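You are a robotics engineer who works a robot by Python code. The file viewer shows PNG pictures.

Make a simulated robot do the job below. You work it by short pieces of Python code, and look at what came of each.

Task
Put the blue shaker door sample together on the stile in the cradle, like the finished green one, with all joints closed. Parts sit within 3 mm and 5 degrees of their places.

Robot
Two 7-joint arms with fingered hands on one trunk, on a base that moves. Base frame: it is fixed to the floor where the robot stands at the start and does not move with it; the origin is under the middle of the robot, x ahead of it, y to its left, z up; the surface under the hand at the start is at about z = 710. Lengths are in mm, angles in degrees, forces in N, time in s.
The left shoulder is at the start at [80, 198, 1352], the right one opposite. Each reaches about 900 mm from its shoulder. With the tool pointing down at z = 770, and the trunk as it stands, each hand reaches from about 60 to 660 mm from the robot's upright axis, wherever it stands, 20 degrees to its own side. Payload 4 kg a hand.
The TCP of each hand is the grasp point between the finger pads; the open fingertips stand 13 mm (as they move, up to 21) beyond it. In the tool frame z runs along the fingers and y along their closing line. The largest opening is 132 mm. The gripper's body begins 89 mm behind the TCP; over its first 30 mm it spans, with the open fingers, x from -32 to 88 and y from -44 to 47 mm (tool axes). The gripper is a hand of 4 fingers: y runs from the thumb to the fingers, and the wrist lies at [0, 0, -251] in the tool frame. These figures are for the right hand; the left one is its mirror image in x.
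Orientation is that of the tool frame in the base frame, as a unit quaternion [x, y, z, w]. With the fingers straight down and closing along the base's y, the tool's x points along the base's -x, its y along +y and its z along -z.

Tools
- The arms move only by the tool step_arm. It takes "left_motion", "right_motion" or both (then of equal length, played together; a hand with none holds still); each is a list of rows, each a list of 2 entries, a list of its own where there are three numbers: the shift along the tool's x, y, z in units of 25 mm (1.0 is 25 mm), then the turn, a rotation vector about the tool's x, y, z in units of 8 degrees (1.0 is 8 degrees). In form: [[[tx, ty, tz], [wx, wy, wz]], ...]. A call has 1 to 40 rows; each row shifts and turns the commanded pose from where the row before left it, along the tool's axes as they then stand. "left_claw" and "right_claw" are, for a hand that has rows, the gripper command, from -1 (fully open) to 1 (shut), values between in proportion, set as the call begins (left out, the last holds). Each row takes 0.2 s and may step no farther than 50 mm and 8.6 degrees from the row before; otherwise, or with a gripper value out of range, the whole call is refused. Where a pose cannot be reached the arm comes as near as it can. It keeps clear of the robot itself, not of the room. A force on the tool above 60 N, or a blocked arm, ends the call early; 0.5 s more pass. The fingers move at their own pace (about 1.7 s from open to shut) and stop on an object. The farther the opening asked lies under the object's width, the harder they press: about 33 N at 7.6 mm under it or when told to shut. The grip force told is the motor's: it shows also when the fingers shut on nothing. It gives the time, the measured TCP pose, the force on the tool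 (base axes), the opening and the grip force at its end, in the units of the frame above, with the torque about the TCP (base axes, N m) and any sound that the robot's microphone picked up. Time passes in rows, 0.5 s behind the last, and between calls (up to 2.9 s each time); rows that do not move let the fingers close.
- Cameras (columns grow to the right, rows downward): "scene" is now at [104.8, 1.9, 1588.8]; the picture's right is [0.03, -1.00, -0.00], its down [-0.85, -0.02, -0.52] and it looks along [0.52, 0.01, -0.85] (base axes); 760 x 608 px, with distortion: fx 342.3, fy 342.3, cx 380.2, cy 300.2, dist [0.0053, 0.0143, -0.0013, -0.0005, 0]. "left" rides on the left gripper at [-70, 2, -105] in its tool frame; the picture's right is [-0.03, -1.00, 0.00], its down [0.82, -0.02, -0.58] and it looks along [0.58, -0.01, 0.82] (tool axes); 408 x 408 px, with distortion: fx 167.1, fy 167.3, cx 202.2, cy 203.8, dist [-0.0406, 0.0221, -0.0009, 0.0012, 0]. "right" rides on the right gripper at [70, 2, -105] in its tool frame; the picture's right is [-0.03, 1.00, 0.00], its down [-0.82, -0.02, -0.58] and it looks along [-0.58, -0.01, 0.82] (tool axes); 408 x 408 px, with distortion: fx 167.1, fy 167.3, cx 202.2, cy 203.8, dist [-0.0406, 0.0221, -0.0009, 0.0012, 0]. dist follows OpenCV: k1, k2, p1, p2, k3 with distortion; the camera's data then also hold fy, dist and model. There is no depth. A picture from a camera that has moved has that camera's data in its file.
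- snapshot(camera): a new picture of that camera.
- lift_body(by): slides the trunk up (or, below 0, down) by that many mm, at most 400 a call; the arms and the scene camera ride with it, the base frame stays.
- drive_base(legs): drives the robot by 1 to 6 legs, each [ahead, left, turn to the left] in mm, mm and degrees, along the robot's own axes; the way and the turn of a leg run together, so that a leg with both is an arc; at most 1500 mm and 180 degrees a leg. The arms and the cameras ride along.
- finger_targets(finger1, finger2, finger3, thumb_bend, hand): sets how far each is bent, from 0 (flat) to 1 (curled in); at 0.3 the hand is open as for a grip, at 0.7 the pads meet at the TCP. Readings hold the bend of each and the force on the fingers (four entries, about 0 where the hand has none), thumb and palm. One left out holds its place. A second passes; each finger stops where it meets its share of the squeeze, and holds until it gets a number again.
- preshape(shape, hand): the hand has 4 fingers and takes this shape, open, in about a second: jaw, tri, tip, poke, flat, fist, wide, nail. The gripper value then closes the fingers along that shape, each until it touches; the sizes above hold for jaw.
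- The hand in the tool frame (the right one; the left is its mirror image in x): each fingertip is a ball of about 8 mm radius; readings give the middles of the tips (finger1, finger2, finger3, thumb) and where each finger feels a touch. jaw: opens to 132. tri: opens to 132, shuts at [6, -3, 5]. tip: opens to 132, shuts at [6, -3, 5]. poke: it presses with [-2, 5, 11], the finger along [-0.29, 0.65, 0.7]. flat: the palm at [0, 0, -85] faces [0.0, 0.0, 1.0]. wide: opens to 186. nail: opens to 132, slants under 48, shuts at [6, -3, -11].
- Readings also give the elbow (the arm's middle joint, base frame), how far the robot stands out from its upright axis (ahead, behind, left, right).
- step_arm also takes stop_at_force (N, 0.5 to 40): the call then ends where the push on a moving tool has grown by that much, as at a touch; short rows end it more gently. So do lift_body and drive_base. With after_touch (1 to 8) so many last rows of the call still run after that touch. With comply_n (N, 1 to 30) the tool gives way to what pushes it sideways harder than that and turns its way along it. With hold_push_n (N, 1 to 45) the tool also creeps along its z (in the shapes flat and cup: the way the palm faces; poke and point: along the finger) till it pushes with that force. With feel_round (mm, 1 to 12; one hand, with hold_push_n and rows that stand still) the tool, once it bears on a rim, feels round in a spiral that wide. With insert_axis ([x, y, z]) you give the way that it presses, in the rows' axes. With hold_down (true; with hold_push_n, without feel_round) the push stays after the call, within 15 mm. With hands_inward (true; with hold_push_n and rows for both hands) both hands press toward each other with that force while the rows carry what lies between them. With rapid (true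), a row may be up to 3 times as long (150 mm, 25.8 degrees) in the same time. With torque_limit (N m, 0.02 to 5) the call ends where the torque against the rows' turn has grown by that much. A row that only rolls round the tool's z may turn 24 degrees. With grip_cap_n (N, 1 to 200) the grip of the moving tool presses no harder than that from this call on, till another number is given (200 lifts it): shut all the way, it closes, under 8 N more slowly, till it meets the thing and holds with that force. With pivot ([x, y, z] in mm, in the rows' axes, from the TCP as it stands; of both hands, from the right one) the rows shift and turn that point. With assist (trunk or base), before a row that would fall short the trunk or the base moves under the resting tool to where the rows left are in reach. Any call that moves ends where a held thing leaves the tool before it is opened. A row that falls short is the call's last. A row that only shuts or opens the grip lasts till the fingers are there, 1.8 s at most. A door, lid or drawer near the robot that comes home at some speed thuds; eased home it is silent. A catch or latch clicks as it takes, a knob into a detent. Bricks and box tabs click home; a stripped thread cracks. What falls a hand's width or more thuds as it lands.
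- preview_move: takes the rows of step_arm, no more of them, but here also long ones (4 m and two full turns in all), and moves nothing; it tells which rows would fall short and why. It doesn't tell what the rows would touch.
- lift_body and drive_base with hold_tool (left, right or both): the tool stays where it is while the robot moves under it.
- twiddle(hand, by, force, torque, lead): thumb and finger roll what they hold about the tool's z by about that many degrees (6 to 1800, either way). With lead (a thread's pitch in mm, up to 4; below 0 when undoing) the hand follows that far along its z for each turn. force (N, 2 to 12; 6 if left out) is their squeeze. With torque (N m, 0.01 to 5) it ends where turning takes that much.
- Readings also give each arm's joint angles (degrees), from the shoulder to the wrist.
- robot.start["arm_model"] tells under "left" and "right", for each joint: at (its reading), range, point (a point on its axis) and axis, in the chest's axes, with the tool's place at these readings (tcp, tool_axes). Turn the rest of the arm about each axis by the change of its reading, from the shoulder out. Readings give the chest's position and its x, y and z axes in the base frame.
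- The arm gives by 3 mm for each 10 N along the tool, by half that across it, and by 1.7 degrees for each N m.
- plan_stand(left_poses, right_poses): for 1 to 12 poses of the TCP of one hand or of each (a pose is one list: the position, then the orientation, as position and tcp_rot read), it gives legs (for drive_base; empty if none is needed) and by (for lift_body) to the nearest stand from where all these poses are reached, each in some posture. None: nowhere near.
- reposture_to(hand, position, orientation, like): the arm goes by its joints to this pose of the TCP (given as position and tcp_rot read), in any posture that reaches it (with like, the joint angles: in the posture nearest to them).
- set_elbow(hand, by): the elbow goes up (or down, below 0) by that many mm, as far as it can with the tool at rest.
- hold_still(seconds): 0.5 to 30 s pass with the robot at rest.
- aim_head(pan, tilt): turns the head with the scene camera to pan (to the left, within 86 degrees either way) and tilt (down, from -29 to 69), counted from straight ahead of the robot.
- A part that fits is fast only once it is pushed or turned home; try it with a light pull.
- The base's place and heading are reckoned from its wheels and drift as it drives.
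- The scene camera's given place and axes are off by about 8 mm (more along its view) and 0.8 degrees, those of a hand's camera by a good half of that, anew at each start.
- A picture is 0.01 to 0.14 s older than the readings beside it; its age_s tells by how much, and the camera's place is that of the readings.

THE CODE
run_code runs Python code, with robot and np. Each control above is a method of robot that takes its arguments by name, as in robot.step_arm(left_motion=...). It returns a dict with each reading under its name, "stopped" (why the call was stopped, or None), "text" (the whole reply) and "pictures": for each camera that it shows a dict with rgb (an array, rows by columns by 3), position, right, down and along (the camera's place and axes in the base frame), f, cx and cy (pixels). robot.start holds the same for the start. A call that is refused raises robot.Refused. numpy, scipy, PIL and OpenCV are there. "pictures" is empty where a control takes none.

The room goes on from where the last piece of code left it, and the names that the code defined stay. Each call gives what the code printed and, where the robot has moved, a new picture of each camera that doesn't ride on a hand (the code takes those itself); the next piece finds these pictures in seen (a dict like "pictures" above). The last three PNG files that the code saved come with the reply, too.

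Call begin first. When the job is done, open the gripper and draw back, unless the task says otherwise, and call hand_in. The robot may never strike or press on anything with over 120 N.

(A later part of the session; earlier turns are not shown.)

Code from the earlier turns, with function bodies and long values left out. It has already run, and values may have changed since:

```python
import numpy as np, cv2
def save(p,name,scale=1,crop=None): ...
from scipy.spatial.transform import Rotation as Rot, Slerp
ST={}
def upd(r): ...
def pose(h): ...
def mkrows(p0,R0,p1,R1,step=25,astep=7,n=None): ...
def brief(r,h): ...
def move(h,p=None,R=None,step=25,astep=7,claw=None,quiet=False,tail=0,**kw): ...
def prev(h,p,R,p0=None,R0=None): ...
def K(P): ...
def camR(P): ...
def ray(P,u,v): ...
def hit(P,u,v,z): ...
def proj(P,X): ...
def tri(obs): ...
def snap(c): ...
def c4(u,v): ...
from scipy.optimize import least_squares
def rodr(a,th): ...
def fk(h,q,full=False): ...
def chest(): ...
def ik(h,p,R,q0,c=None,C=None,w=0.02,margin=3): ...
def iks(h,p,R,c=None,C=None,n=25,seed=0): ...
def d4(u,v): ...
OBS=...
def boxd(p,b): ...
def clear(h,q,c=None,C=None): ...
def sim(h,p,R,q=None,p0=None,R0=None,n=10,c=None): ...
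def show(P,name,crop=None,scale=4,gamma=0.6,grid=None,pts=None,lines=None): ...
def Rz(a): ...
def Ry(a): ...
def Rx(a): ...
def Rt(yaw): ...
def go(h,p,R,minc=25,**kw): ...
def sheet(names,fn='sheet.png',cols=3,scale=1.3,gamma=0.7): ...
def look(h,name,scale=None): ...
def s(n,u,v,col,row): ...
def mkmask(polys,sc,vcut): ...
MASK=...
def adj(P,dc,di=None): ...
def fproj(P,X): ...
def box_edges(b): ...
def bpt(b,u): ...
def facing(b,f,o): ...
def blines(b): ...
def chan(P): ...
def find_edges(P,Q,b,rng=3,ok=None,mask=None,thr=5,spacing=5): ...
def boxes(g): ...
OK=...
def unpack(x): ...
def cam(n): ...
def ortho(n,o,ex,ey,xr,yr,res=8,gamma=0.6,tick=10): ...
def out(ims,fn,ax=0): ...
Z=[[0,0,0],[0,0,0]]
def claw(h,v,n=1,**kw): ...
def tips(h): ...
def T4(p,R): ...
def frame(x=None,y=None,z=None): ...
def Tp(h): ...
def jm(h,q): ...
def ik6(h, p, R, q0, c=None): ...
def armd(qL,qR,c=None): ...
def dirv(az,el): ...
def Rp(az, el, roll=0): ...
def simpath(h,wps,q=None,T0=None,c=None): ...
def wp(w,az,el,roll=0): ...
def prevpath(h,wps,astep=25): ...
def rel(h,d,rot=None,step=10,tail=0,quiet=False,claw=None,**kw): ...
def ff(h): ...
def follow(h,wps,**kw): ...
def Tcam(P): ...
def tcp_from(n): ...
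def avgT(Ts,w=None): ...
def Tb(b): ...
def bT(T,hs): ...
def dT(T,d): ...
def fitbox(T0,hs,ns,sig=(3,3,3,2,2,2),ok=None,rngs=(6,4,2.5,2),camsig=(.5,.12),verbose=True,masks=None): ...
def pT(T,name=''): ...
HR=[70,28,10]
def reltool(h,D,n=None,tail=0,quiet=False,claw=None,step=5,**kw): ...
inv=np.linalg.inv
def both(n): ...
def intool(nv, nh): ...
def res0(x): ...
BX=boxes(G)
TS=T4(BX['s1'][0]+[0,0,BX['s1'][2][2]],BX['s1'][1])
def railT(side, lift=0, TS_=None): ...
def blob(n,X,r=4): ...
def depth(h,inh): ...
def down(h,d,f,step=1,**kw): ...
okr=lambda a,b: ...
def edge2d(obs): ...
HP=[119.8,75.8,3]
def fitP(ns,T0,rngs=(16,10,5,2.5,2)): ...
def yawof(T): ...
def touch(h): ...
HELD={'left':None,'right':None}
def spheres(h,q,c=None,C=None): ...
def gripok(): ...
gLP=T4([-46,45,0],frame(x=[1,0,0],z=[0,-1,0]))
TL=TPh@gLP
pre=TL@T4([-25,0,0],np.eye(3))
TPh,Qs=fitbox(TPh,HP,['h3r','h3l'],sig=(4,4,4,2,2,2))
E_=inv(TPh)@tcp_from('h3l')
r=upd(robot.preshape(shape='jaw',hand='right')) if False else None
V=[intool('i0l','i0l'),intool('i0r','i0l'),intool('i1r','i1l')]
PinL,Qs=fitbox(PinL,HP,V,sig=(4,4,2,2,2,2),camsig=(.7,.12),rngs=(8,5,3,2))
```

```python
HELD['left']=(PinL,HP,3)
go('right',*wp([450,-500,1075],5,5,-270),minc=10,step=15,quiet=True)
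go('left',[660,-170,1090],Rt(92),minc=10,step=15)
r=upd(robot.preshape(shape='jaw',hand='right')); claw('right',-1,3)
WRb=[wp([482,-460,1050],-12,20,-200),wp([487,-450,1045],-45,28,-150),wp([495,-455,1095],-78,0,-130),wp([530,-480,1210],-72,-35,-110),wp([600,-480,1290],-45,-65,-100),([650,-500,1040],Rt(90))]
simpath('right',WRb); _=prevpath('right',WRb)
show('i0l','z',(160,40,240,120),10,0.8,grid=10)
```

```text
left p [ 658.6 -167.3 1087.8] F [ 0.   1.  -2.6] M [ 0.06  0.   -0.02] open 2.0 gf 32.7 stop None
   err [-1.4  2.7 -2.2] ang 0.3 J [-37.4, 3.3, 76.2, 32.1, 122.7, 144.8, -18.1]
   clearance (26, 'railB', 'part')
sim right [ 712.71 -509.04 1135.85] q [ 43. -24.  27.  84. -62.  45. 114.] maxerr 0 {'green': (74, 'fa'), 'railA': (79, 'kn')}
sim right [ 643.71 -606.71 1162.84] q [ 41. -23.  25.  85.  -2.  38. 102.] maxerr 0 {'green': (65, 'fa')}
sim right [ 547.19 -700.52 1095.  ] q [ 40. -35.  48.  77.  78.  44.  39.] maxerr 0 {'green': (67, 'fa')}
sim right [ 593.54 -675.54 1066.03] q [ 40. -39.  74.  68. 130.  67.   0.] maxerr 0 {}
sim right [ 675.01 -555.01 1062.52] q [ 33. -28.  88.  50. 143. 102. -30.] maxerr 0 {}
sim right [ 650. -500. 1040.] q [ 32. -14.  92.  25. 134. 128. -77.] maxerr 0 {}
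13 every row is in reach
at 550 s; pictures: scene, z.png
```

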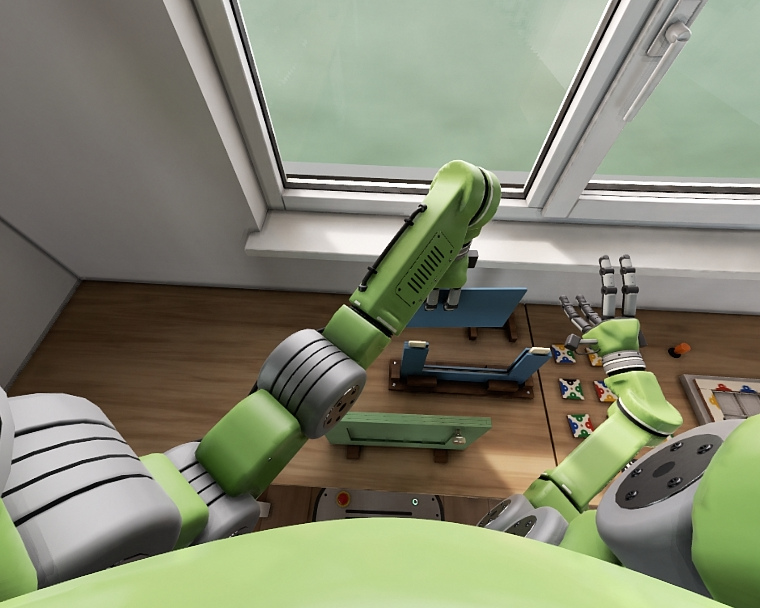

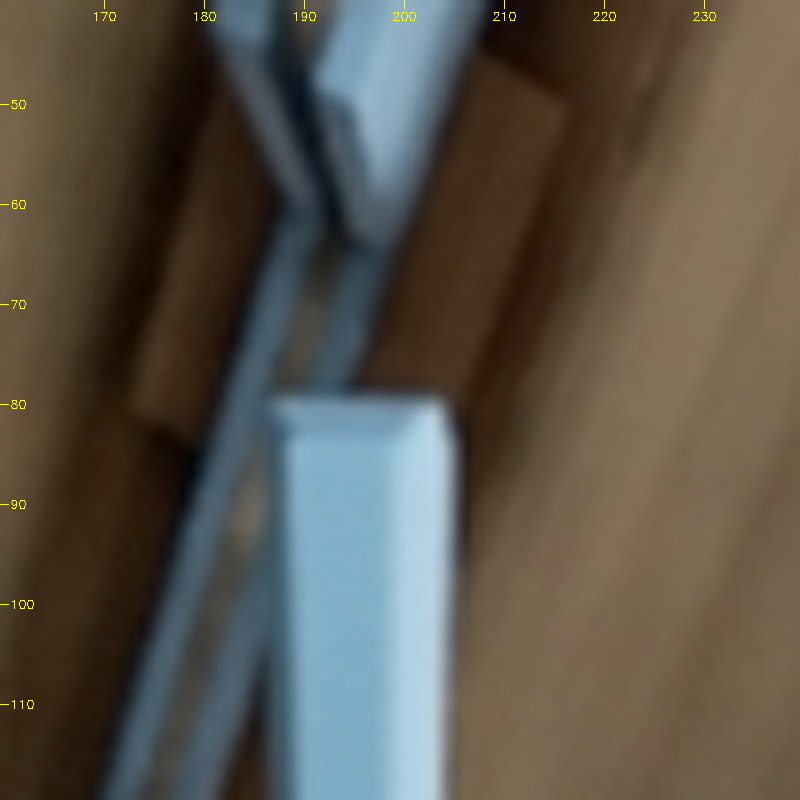

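```python
follow('right',WRb,quiet=True,minc=20)
def panelT(lift,dx=0,dy=0):
    # lift: height of the panel's lower edge over its seat
    return TS@T4([dy,-dx,-6+76+lift],frame(x=[-1,0,0],y=[0,0,1]))
T=panelT(6+160+15)@inv(PinL); pT(T)
go('right',[628,-500,1020],Rt(88.8),minc=15)
sim('left',T[:3,3],T[:3,:3])
go('left',T[:3,3]+[0,0,10],T[:3,:3],minc=5,step=15,quiet=True)
go('left',T[:3,3],T[:3,:3],minc=5,step=5,tail=3)
print(armd(ST['left_joint angles'],ST['right_joint angles']))
both('j0')
LN=blines(bT(tcp_from('j0l')@PinL,HP))+blines(bT(railT(1),HR))+blines(bT(railT(-1),HR))
out([show(cam('j0r'),'z',(130,100,280,300),4.5,lines=LN),show(cam('j0l'),'z',(130,0,280,200),4.5,lines=LN)],'z.png',1)
```

```text
[ 632.51 -244.36 1072.32] X [-0.027, -1.0, 0.002] Y [-1.0, 0.027, 0.007] Z [-0.008, -0.002, -1.0]
right p [ 627.8 -499.  1021.3] F [0.6 0.2 0.1] M [ 0.01 -0.03  0.02] open 131.9 gf 0.0 stop None
   err [-0.2  1.   1.3] ang 0.4 J [33.1, -19.7, 88.0, 35.9, 132.3, 131.2, -79.2]
sim left [ 632.51 -244.36 1072.32] q [-46.  14.  66.  29. 127. 140.  -9.] maxerr 0 {'railA': (8, 'part'), 'railB': (8, 'part')}
   clearance (16, 'railA', 'part')
left p [ 632.4 -244.3 1073.3] F [-0.2  0.5 -1.8] M [0.09 0.01 0.  ] open 1.8 gf 33.1 stop None
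   err [-0.11  0.06  0.98] ang 0.3 J [-45.8, 12.9, 66.1, 30.0, 126.5, 140.3, -9.8]
   clearance (9, 'railA', 'part')
49.133605757526965
at 565 s; pictures: scene, z.png
```

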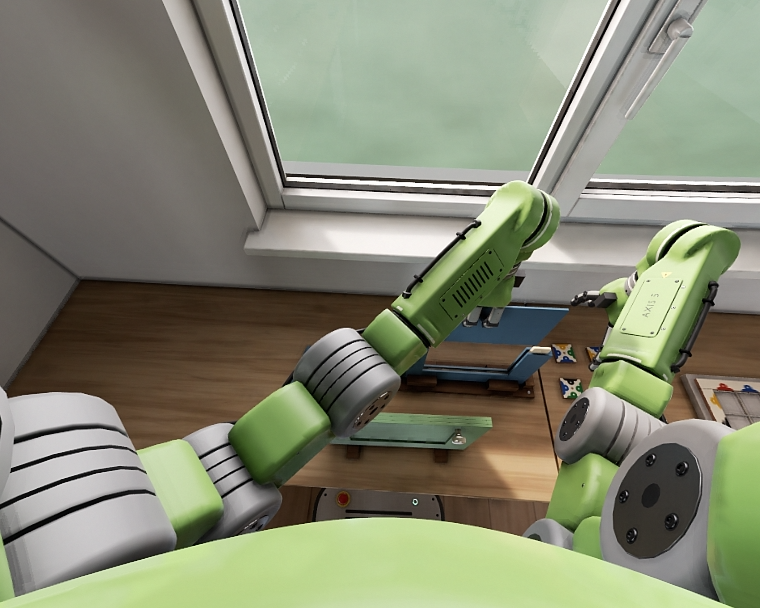

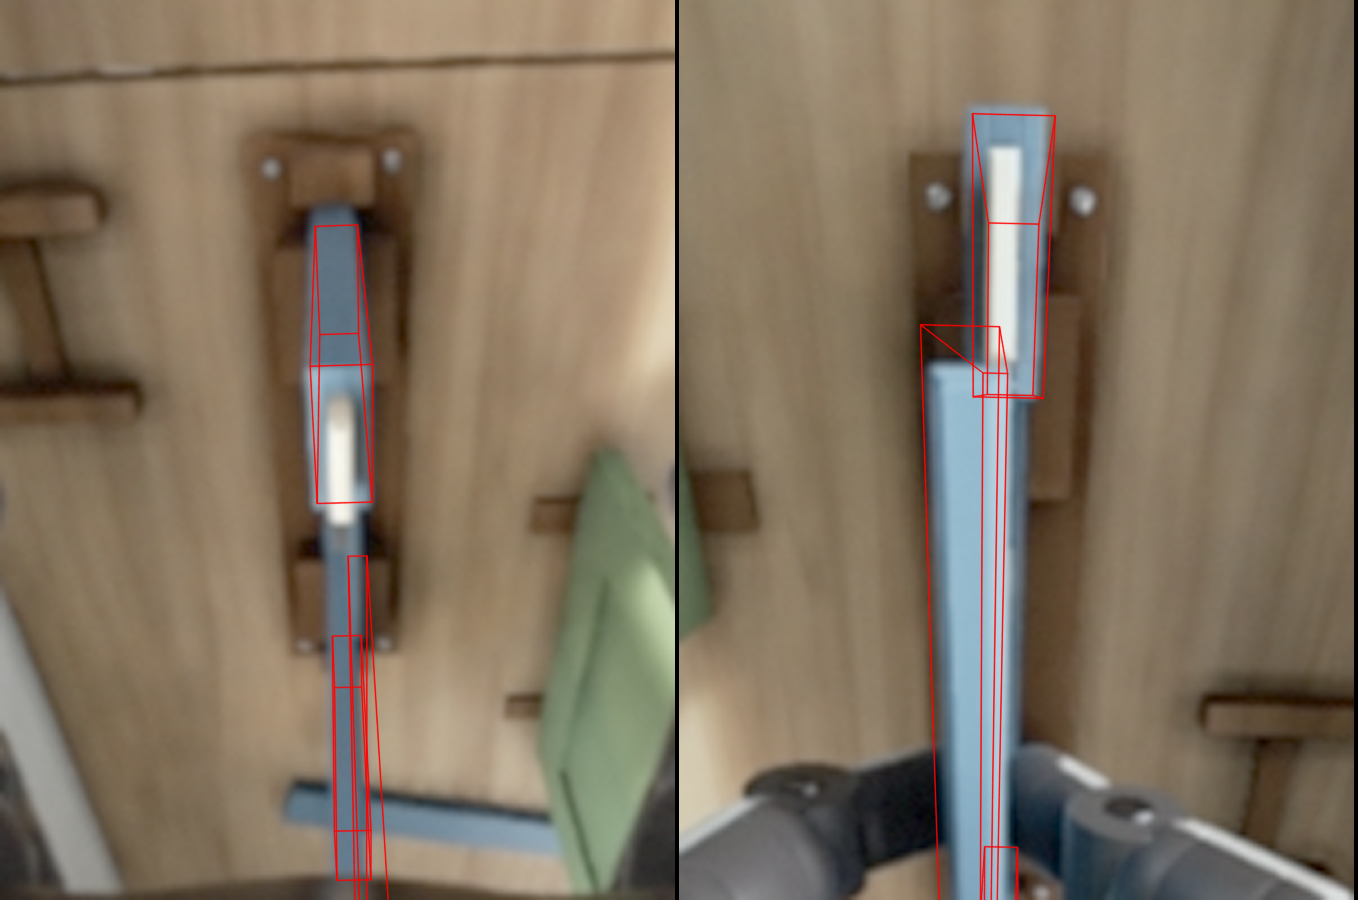

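```python
def rayhit(o,X,b,grow=0.0):
    # entry distance (in units of |X-o|) of rays o->X into box b ; inf if none
    ol=(o-b[0])@b[1]; d=(X-o)@b[1]; d=np.where(np.abs(d)<1e-9,1e-9,d); hs=b[2]+grow
    t1=(-hs-ol)/d; t2=(hs-ol)/d; tn=np.minimum(t1,t2).max(1); tf=np.maximum(t1,t2).min(1)
    return np.where((tn<tf)&(tf>0),tn,np.inf)
def fitmulti(objs,Qs,occ=(),rngs=(6,4,2.5,2),camsig=(.7,.12),masks=None,verbose=True):
    # objs: dict name -> dict(T,hs,sig,ok,views)
    ks=list(objs); m=6*len(ks); x=np.zeros(m+6*len(Qs))
    def Bs(x): return {k:bT(dT(objs[k]['T'],x[6*i:6*i+6]),objs[k]['hs']) for i,k in enumerate(ks)}
    def Cs(x): return [adj(Q,np.zeros(6),x[m+6*i:m+6*i+6]) for i,Q in enumerate(Qs)]
    for rng in rngs:
        B=Bs(x); Cc=Cs(x); E=[]
        for i,Q in enumerate(Qs):
            for k in ks:
                if objs[k].get('views') is not None and i not in objs[k]['views']: continue
                e=find_edges(Q,Cc[i],B[k],rng,objs[k].get('ok'),None if masks is None else masks[i],spacing=3)
                if len(e)<3: continue
                U=np.array([a[0] for a in e]); X=bpt(B[k],U); keep=np.ones(len(e),bool)
                for k2 in ks:
                    if k2!=k: keep&=np.isinf(rayhit(Cc[i]['position'],X,B[k2],3))
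                for b in occ: keep&=~(rayhit(Cc[i]['position'],X,b,2)<1.02)
                if keep.sum()>2: E.append((i,k,U[keep],np.array([a[1] for a in e])[keep],np.array([a[2] for a in e])[keep]))
        sig=np.concatenate([objs[k]['sig'] for k in ks])
        def res(x,raw=False):
            B=Bs(x); Cc=Cs(x); rs=[((fproj(Cc[i],bpt(B[k],U))[0]-uv)*nn).sum(1) for i,k,U,uv,nn in E]
            if raw: return rs
            r=np.concatenate(rs); sc=max(0.4,rng/6); r=np.sign(r)*np.sqrt(np.log1p((r/sc)**2))*sc/0.8
            return np.r_[r,x[:m]/sig,(x[m:].reshape(-1,6)/np.repeat(camsig,3)).ravel()]
        sol=least_squares(res,x,max_nfev=12); x=sol.x
    if verbose: print([(e[0],e[1],len(r),round(float(np.median(np.abs(r))),2)) for e,r in zip(E,res(x,True))])
    return {k:dT(objs[k]['T'],x[6*i:6*i+6]) for i,k in enumerate(ks)},Cs(x)
def tenon(T,end=1): return bT(T@T4([end*80,1.6,0],np.eye(3)),[10,19.7,3.2])
go('right',[545,-485,975],Rt(50),minc=15,tail=2); look('right','j1')
go('right',[630,-540,1000],Rt(90),minc=15,quiet=True)
go('right',[715,-490,975],Rt(130),minc=10,tail=2); look('right','j2'); look('left','j2l')
HP2=[119.8,75.8,1.8]
TA_,TB_=railT(-1),railT(1)
def scene_objs(Tpanel):
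    return {'P':dict(T=Tpanel,hs=HP2,sig=(3,3,2,1.5,1,1)),'A':dict(T=TA_,hs=HR,sig=(.7,1,1,1,1,1),ok=okr),'B':dict(T=TB_,hs=HR,sig=(.7,1,1,1,1,1),ok=okr),'S':dict(T=Tb(BX['s1']),hs=[170,10,28],sig=(.3,.3,.5,.05,.05,.05),ok=OK['s1'])}
F,Qs=fitmulti(scene_objs(tcp_from('j2l')@PinL),[cam('j1'),cam('j2')],occ=[tenon(TA_),tenon(TB_)],masks=[MASK['right']]*2)
def report(F):
    iS=inv(TS)
    for k,p,n in[('P',[119.8,-75.8,0],'panel low right'),('P',[-119.8,-75.8,0],'panel low left '),('P',[0,75.8,0],'panel top mid  '),('A',[70,21.3,0],'A groove top   '),('B',[70,21.3,0],'B groove top   ')]:
        if k in F: print(n,(iS@F[k]@np.r_[p,1])[:3])
report(F)
LN=blines(bT(F['P'],HP2))+blines(bT(F['A'],HR))+blines(bT(F['B'],HR))
out([show(Q,'z',(110,110,300,300),4.4,lines=LN) for Q in Qs],'z.png',1)
```

```text
right p [ 545.5 -485.5  973.7] F [-0.7  1.   0.3] M [ 0.    0.   -0.01] open 131.9 gf 0.1 stop None
   err [ 0.5 -0.5 -1.3] ang 0.3 J [38.9, -39.5, 83.4, 58.6, 134.4, 128.2, -44.6]
right p [ 713.  -490.4  975. ] F [-0.7 -0.2  0.2] M [ 0.01 -0.01 -0.01] open 131.9 gf 0.0 stop None
   err [-2.  -0.4  0. ] ang 0.4 J [26.6, 1.9, 69.5, 24.6, 140.3, 117.4, -105.7]
[(0, 'P', 53, 0.08), (0, 'A', 77, 0.11), (0, 'B', 50, 0.23), (0, 'S', 64, 0.16), (1, 'P', 49, 0.05), (1, 'A', 77, 0.09), (1, 'B', 45, 0.38), (1, 'S', 64, 0.25)]
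panel low right [-122.43   -1.65  169.68]
panel low left  [117.14   1.99 170.44]
panel top mid   [ -3.14   1.16 321.66]
A groove top    [-120.61   -0.97  139.98]
B groove top    [122.64   0.53 139.98]
at 571 s; pictures: scene, z.png
```

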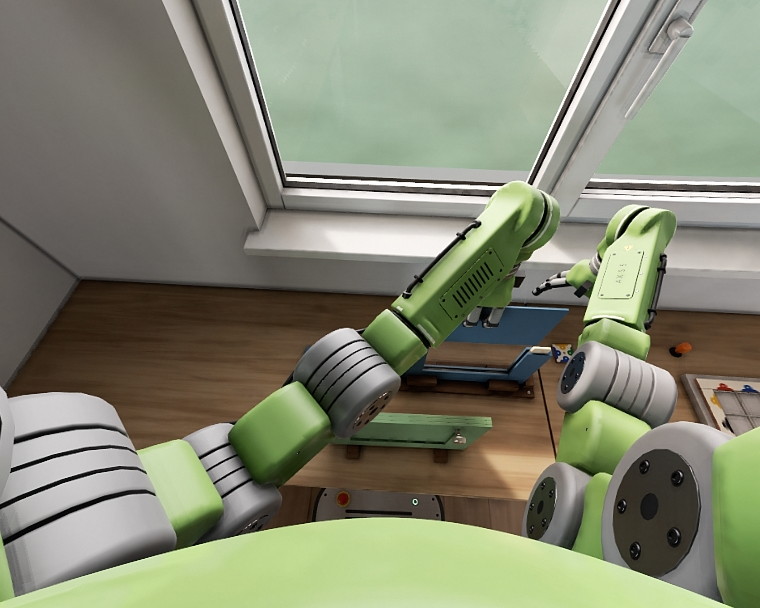

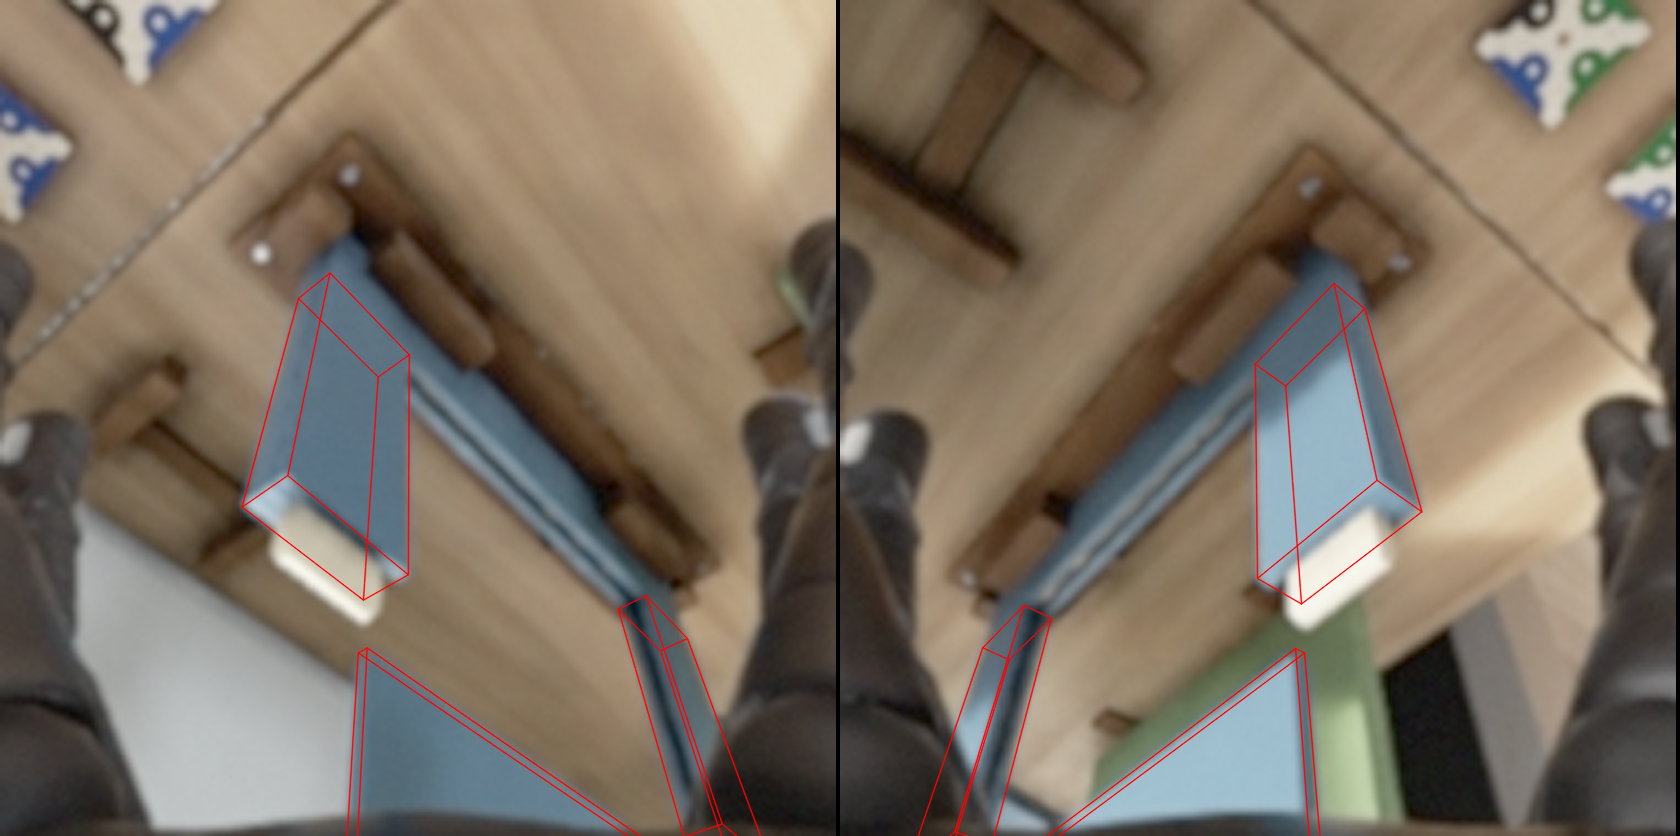

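```python
def corr(h,Tpart,Ttarget,Ttool,**kw):
    D=inv(Ttool)@Ttarget@inv(Tpart)@Ttool; print('corr',D[:3,3],np.degrees(Rot.from_matrix(D[:3,:3]).as_rotvec()))
    return reltool(h,D,**kw)
Tt=panelT(6+168,dx=0.2,dy=0.7)@T4([0,0,0],Ry(-0.2))
print((inv(TS)@Tt@[119.8,-75.8,0,1])[:3],(inv(TS)@Tt@[-119.8,-75.8,0,1])[:3])
corr('left',F['P'],Tt,tcp_from('j2l'),tail=2,step=2)
r=down('left',22,2.5)
look('right','j3'); look('left','j3l')
go('right',[630,-540,1000],Rt(90),minc=15,quiet=True)
go('right',[545,-485,975],Rt(50),minc=15,tail=2,quiet=True); look('right','j4')
Tpan=Tt.copy(); Tpan[2,3]-=22
F,Qs=fitmulti(scene_objs(Tpan),[cam('j4'),cam('j3')],occ=[tenon(TA_),tenon(TB_)],masks=[MASK['right']]*2); report(F)
LN=blines(bT(F['P'],HP2))+blines(bT(F['A'],HR))+blines(bT(F['B'],HR))
out([show(Q,'z',(150,200,270,300),7,lines=LN) for Q in Qs],'z.png',1)
out([show(Q,'z2',(150,200,270,300),7) for Q in Qs],'z2.png',1)
```

```text
[-119.1     0.22  168.2 ] [120.5   -0.62 168.2 ]
corr [-3.79 -2.05  1.96] [-0.38  0.18  1.07]
left p [ 634.3 -240.8 1072.1] F [-0.2 -0.8 -2.1] M [0.07 0.02 0.05] open 2.2 gf 33.5 stop None
z [633.6, -239.6, 1049.6] F [-0.3, 0.0, -2.4] M [0.06, 0.01, 0.01] |  []
[(0, 'P', 71, 0.04), (0, 'A', 77, 0.1), (0, 'B', 49, 0.24), (0, 'S', 64, 0.12), (1, 'P', 68, 0.08), (1, 'A', 77, 0.11), (1, 'B', 45, 0.33), (1, 'S', 64, 0.27)]
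panel low right [-118.54   -0.44  145.65]
panel low left  [121.05  -0.63 147.33]
panel top mid   [  0.19  -0.99 298.08]
A groove top    [-120.69   -0.46  139.79]
B groove top    [122.65   0.67 139.99]
at 581 s; pictures: scene, z.png, z2.png
```

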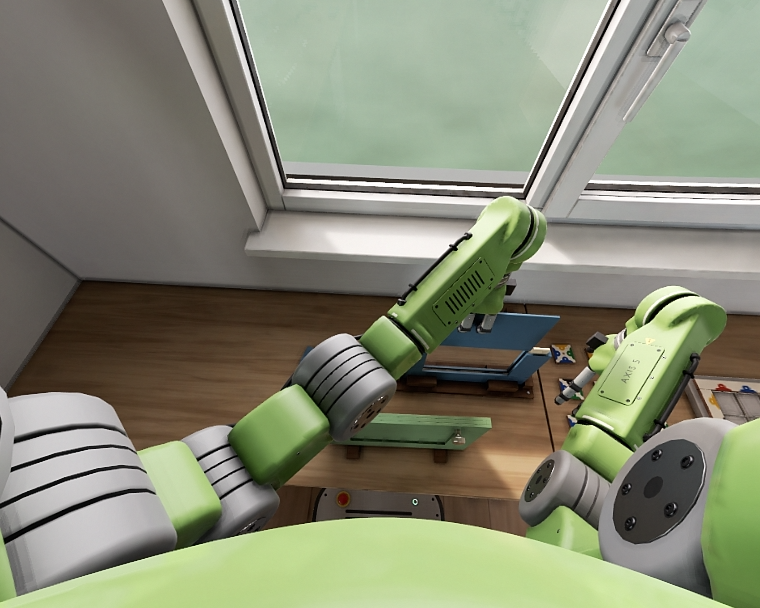

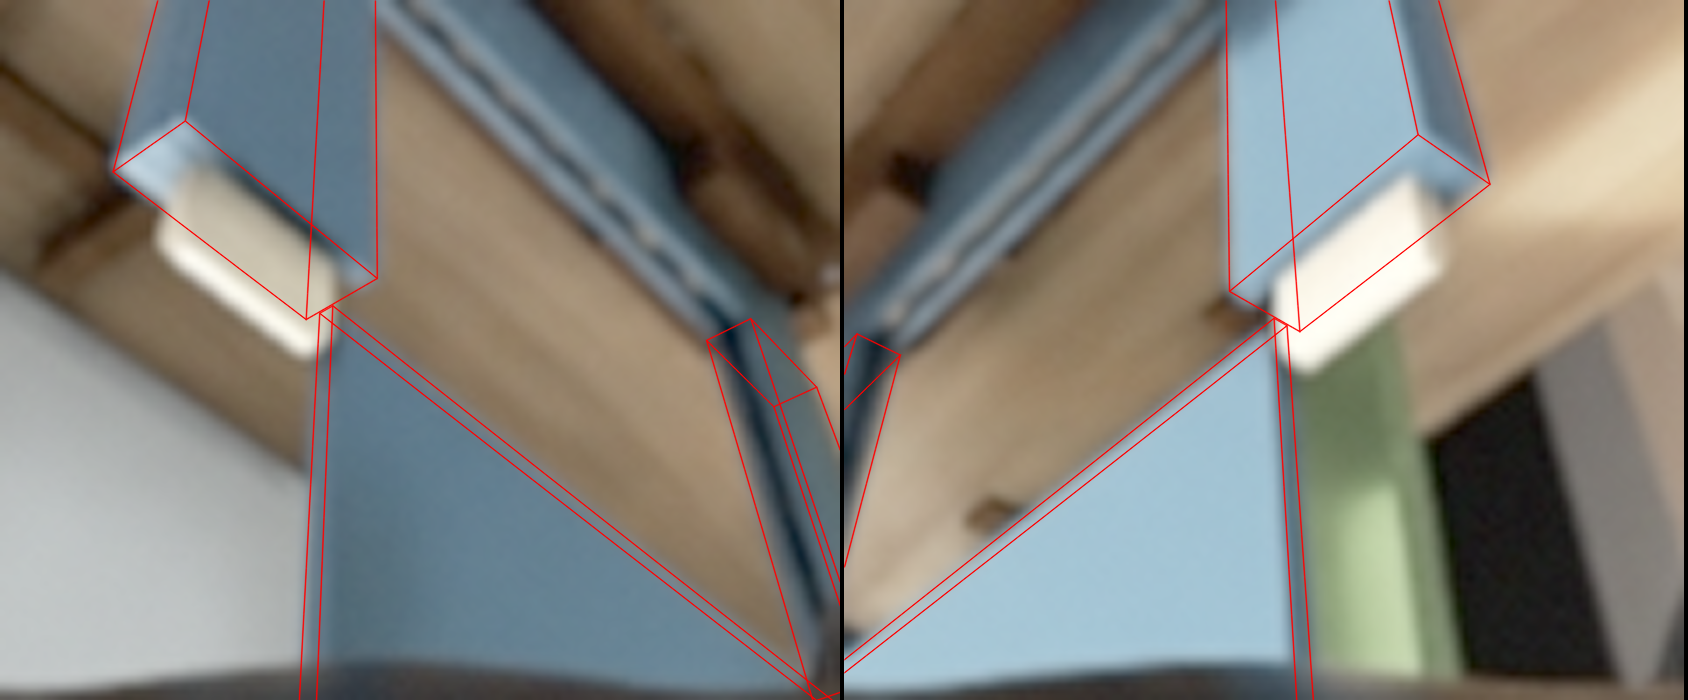

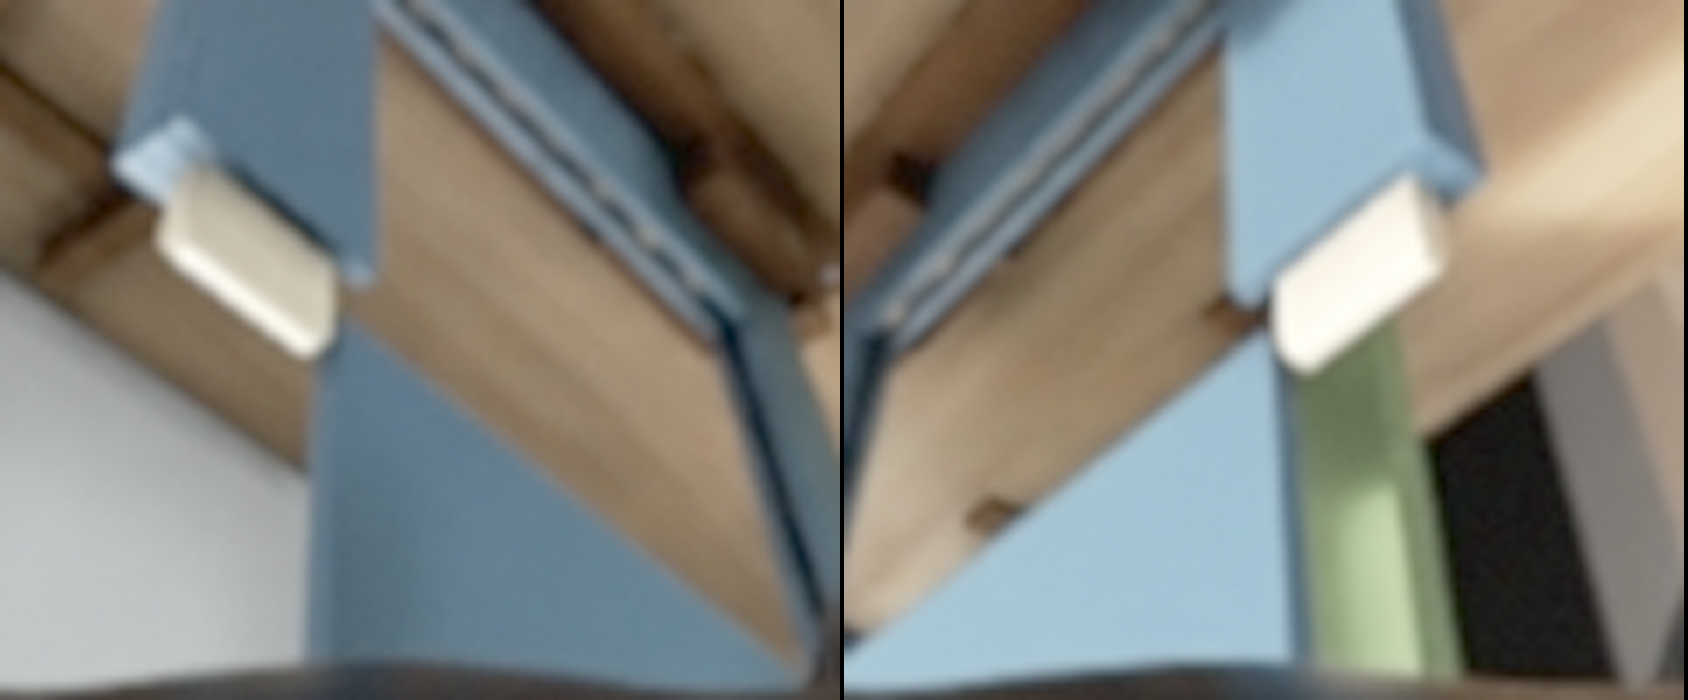

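```python
a=ortho('j3l',TS[:3,3]+[0,0,298],TS[:3,0],TS[:3,1],(95,175),(-14,14),12,0.8,5)
b=ortho('j3l',TS[:3,3]+[0,0,160],TS[:3,0],TS[:3,1],(95,175),(-14,14),12,1.2,5)
out([a,b],'z.png'); print((inv(TS)@np.r_[cam('j3l')['position'],1])[:3])
```

```text
[118.91  -5.82 375.34]
at 581 s; pictures: z.png
```

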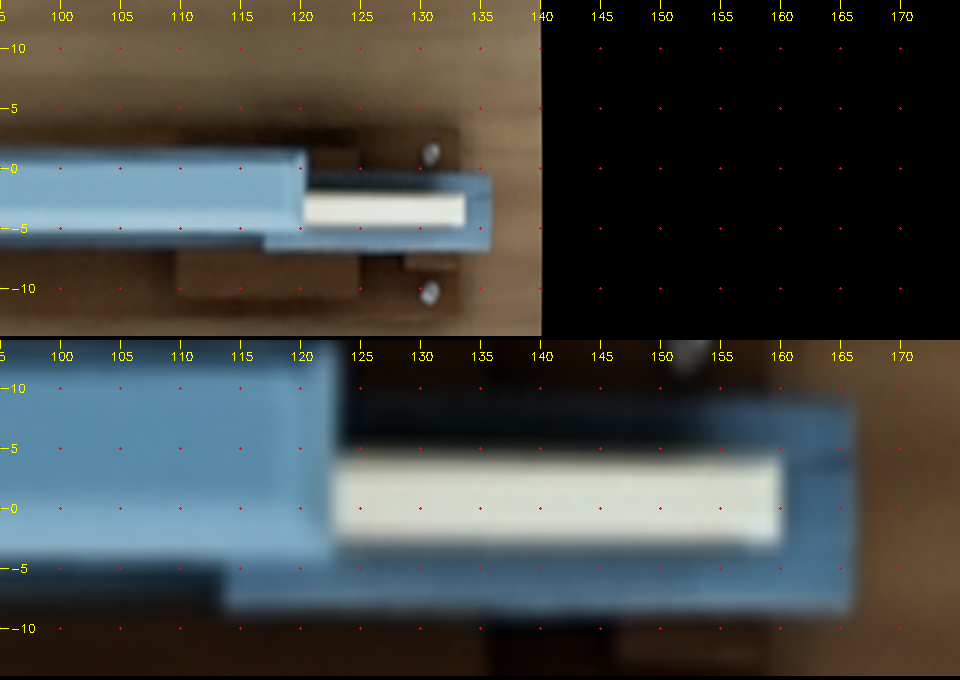

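```python
Tc=F['P']; piv=TS@T4([-119,-0.45,146],np.eye(3))
Tt=piv@T4([-0.3,0,0],Rz(0.42)@Rx(-0.2)@Ry(0.15))@inv(piv)@Tc
corr('left',Tc,Tt,tcp_from('j3l'),tail=2,step=2)
z0L=ST['left_position'][2]
for i in range(3):
    r=down('left',6,2.5)
    if r['stopped']: break
print('moved',z0L-ST['left_position'][2])
look('right','j5'); look('left','j5l')
out([show('j5','z',(150,190,280,300),6),show('j5l','z',(160,10,240,120),6)],'z.png',1)
```

```text
corr [0.01 1.65 0.46] [ 0.21  0.15 -0.42]
left p [ 631.4 -239.9 1049.6] F [ 0.1 -0.1 -1.4] M [ 0.07 -0.01 -0.01] open 2.2 gf 33.1 stop None
z [632.6, -239.7, 1043.0] F [-0.4, -0.2, -2.0] M [0.06, 0.01, 0.01] |  []
z [631.9, -240.1, 1037.7] F [-0.6, -0.5, -1.6] M [0.05, -0.03, -0.01] |  []
z [631.6, -240.6, 1030.1] F [0.5, 0.1, -1.3] M [0.06, -0.01, -0.03] |  []
moved 19.5
at 587 s; pictures: scene, z.png
```

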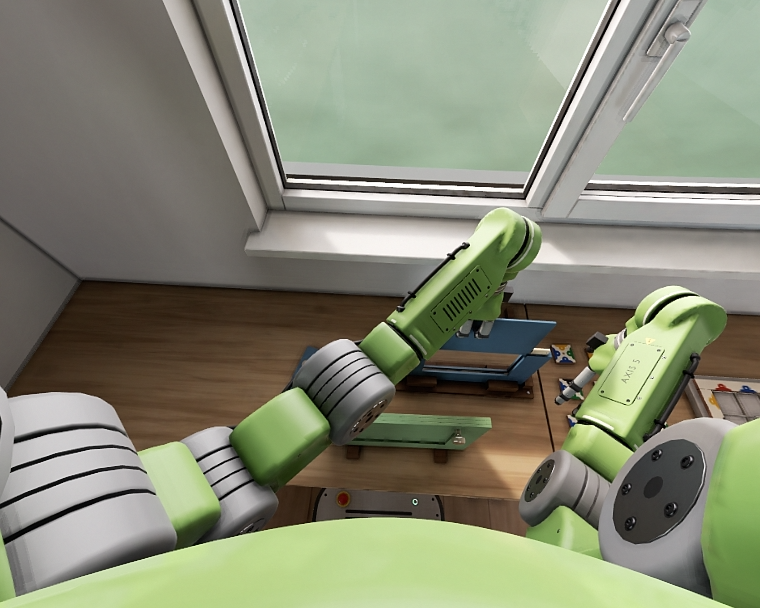

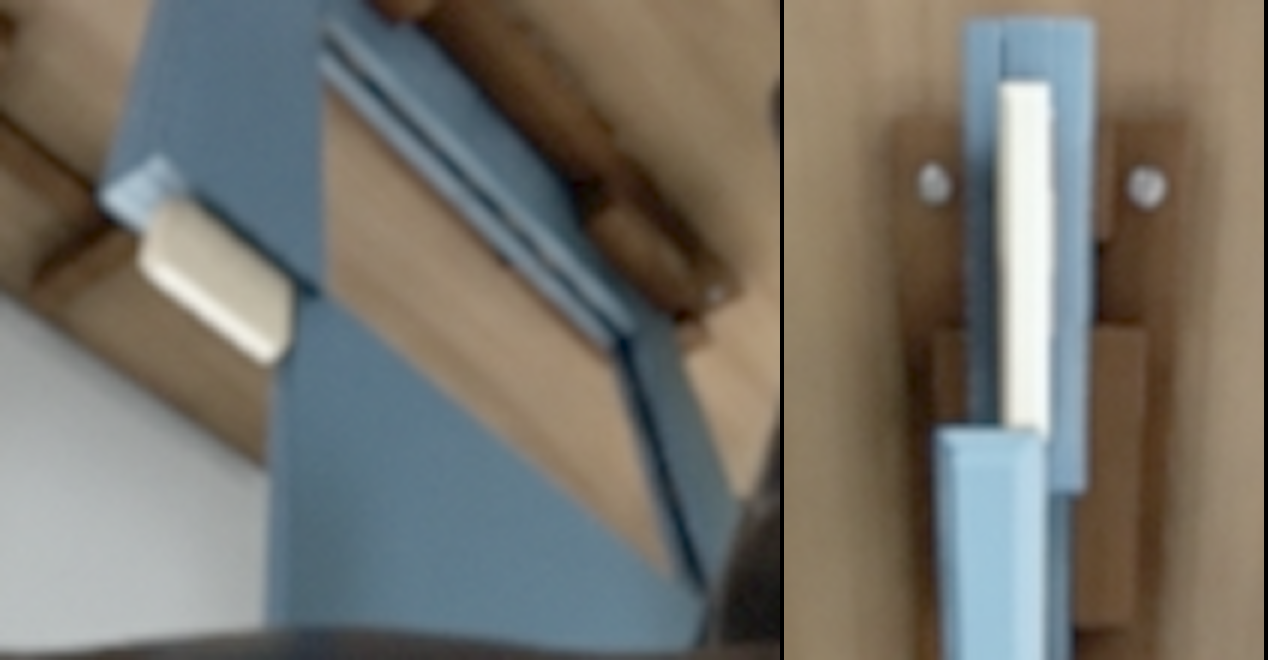

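```python
HELD['left']=None
p,Rr=pose('left'); sim('left',[p[0],p[1],895],Rr)
for i in range(5):
    r=down('left',24,4,step=3)
    print('    ',min((v[0],k,v[1]) for k,v in clear('left',ST['left_joint angles']).items()))
    if r['stopped']: break
look('right','j6'); look('left','j6l')
out([show('j6','z',(130,130,300,300),4.5),show('j6l','z',(150,0,250,170),4.5)],'z.png',1)
```

```text
sim left [ 631.6 -240.6  895. ] q [-45.  17.  37.  35. 147. 107.   9.] maxerr 0 {'railB': (36, 'cam')}
z [632.1, -240.7, 1007.2] F [0.2, 0.4, -1.9] M [0.1, -0.02, 0.02] |  []
     (110, 'railB', 'kn')
z [632.0, -242.9, 982.9] F [0.5, -0.2, -2.1] M [0.07, -0.03, 0.05] |  []
     (89, 'railB', 'kn')
z [630.6, -240.5, 960.0] F [-0.1, 0.7, -1.3] M [0.06, -0.05, 0.01] |  []
     (71, 'railB', 'kn')
z [630.7, -241.6, 935.0] F [-0.1, 0.8, -1.1] M [0.11, -0.02, 0.06] |  []
     (55, 'railB', 'kn')
z [630.8, -243.6, 912.2] F [0.9, 0.0, -1.5] M [0.04, -0.05, 0.03] |  []
     (49, 'railB', 'kn')
at 600 s; pictures: scene, z.png
```

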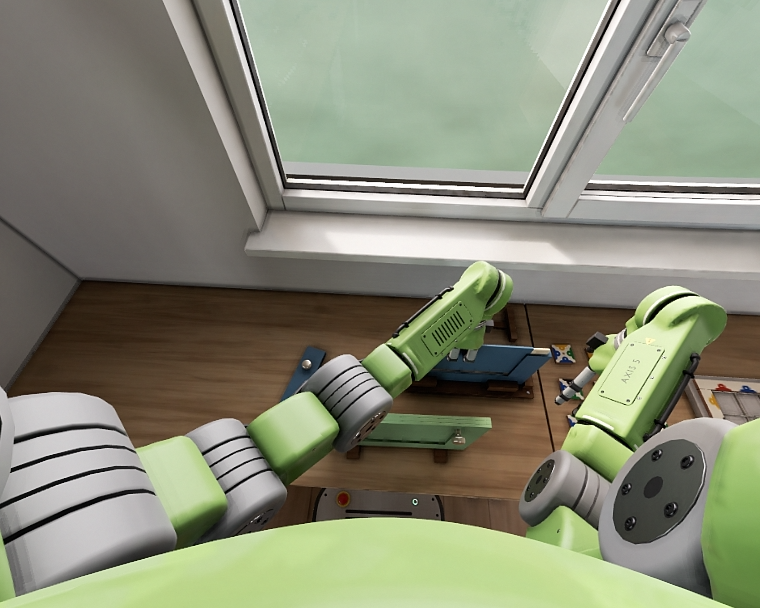

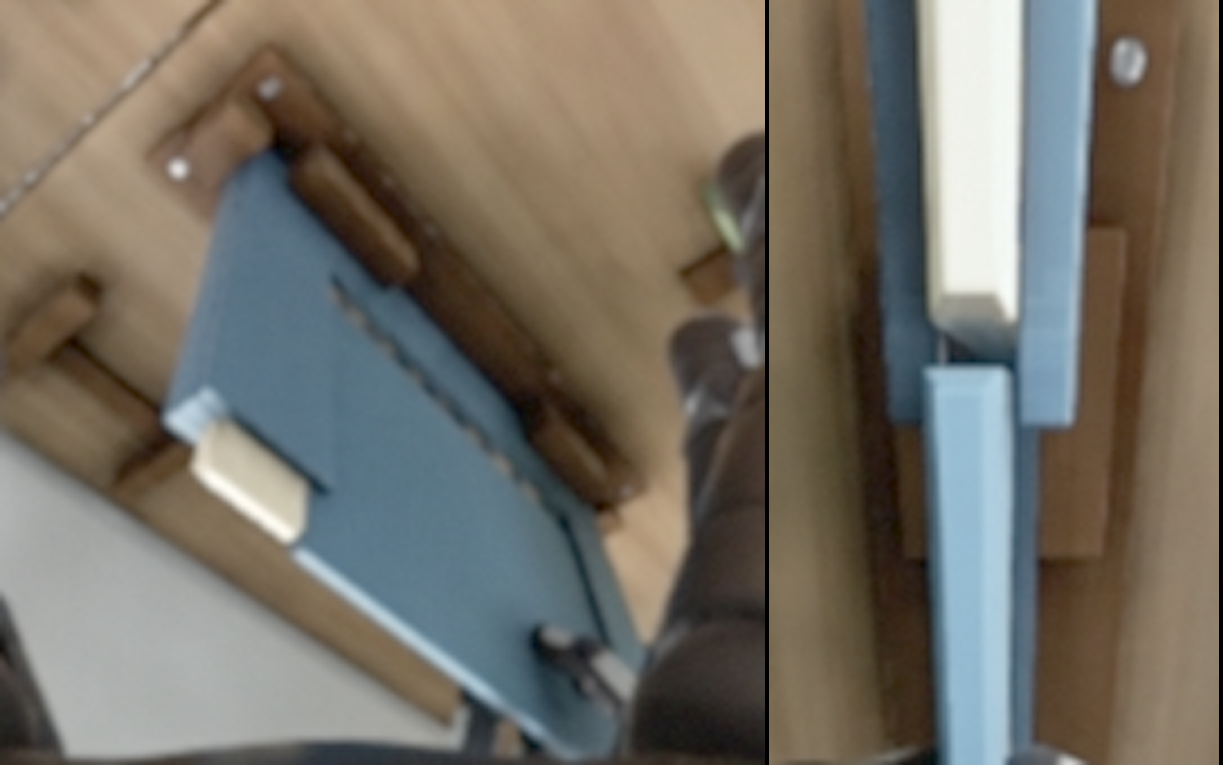

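```python
rel('left',[0,1.5,0],step=1,quiet=True)
for i in range(4):
    r=down('left',6,4,step=1)
    if r['stopped']: break
look('right','j7'); look('left','j7l')
out([show('j7','z',(130,130,300,300),4.5),show('j7l','z',(150,0,250,170),4.5)],'z.png',1)
```

```text
z [630.2, -241.4, 906.2] F [0.6, -0.1, -1.6] M [0.02, 0.01, 0.06] |  []
z [630.0, -242.5, 899.0] F [0.2, -0.3, -1.3] M [0.09, -0.04, 0.05] |  []
z [629.7, -240.1, 893.7] F [0.5, 0.5, -0.6] M [0.02, -0.05, -0.01] |  []
z [630.5, -240.1, 893.3] F [0.5, 0.1, -0.1] M [0.01, -0.02, 0.01] | stopped in row 4 (left hand): the force on the tool changed by as much []
at 609 s; pictures: scene, z.png
```

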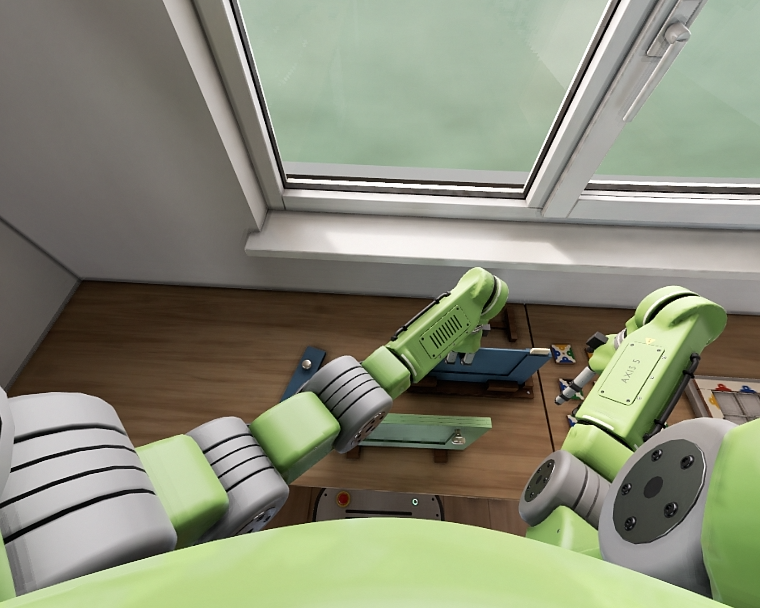

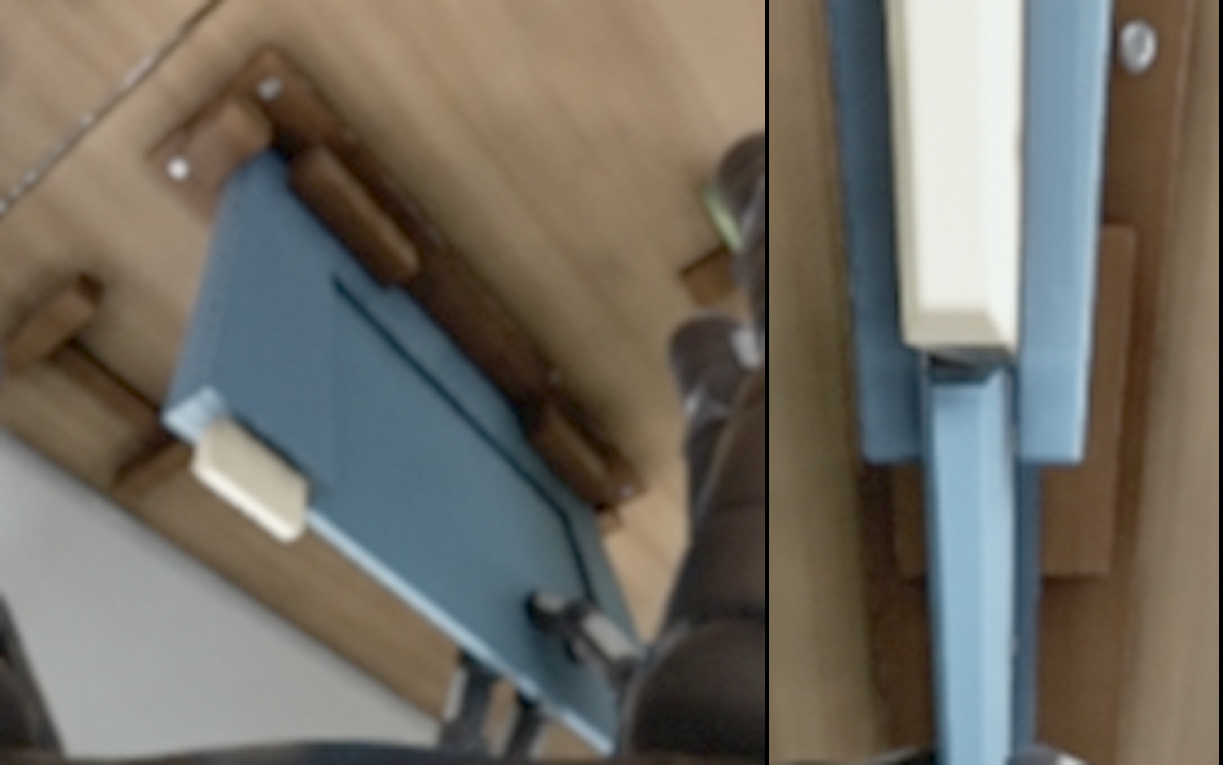

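```python
r=upd(robot.step_arm(left_motion=[Z]*8,hold_push_n=10)); brief(r,'left')
r=upd(robot.step_arm(left_motion=[Z]*6,hold_push_n=1)); brief(r,'left')
r=claw('left',0.2,2); brief(r,'left')
rel('left',[0,0,85],step=12,tail=2)
OBS['door']=([615,-462,700],[646,-116,942])
look('left','k0'); look('right','k1')
go('left',[650,-60,1000],Rt(90),minc=10,quiet=True)
go('left',[560,-90,985],Rt(130),minc=10,tail=2); look('left','k2')
go('left',[650,-50,1000],Rt(90),minc=10,quiet=True)
go('left',[720,-90,985],Rt(50),minc=10,tail=2); look('left','k3')
out([show('k2','z',(100,110,300,330),4),show('k3','z',(100,110,300,330),4)],'z.png',1)
```

```text
left p [ 631.2 -241.6  892.2] F [-0.6  1.1  6.8] M [0.03 0.02 0.02] open 2.3 gf 32.5 stop None
left p [ 630.6 -241.6  892.8] F [ 1.   0.2 -0.2] M [ 0.01 -0.02  0.08] open 2.3 gf 33.0 stop None
left p [ 630.4 -241.6  892.9] F [-0.4 -0.7 -0.2] M [-0.01  0.01  0.01] open 52.8 gf 0.0 stop None
left p [ 631.1 -241.5  978.4] F [0.4 0.4 0.5] M [0. 0. 0.] open 52.8 gf 0.1 stop None
left p [562.5 -88.5 985.3] F [-0.2  0.   0.2] M [-0.02  0.03  0.01] open 52.8 gf 0.1 stop None
   err [2.5 1.5 0.3] ang 0.6 J [-36.8, -28.4, 68.1, 69.1, 126.2, 139.7, 23.7]
   clearance (55, 'green', 'kn')
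left p [718.3 -90.3 984.7] F [0.5 0.5 0.4] M [ 0.   -0.01 -0.02] open 52.8 gf 0.1 stop None
   err [-1.7 -0.3 -0.3] ang 0.3 J [-26.1, 5.1, 60.9, 33.0, 137.1, 122.9, -56.6]
at 623 s; pictures: scene, z.png
```

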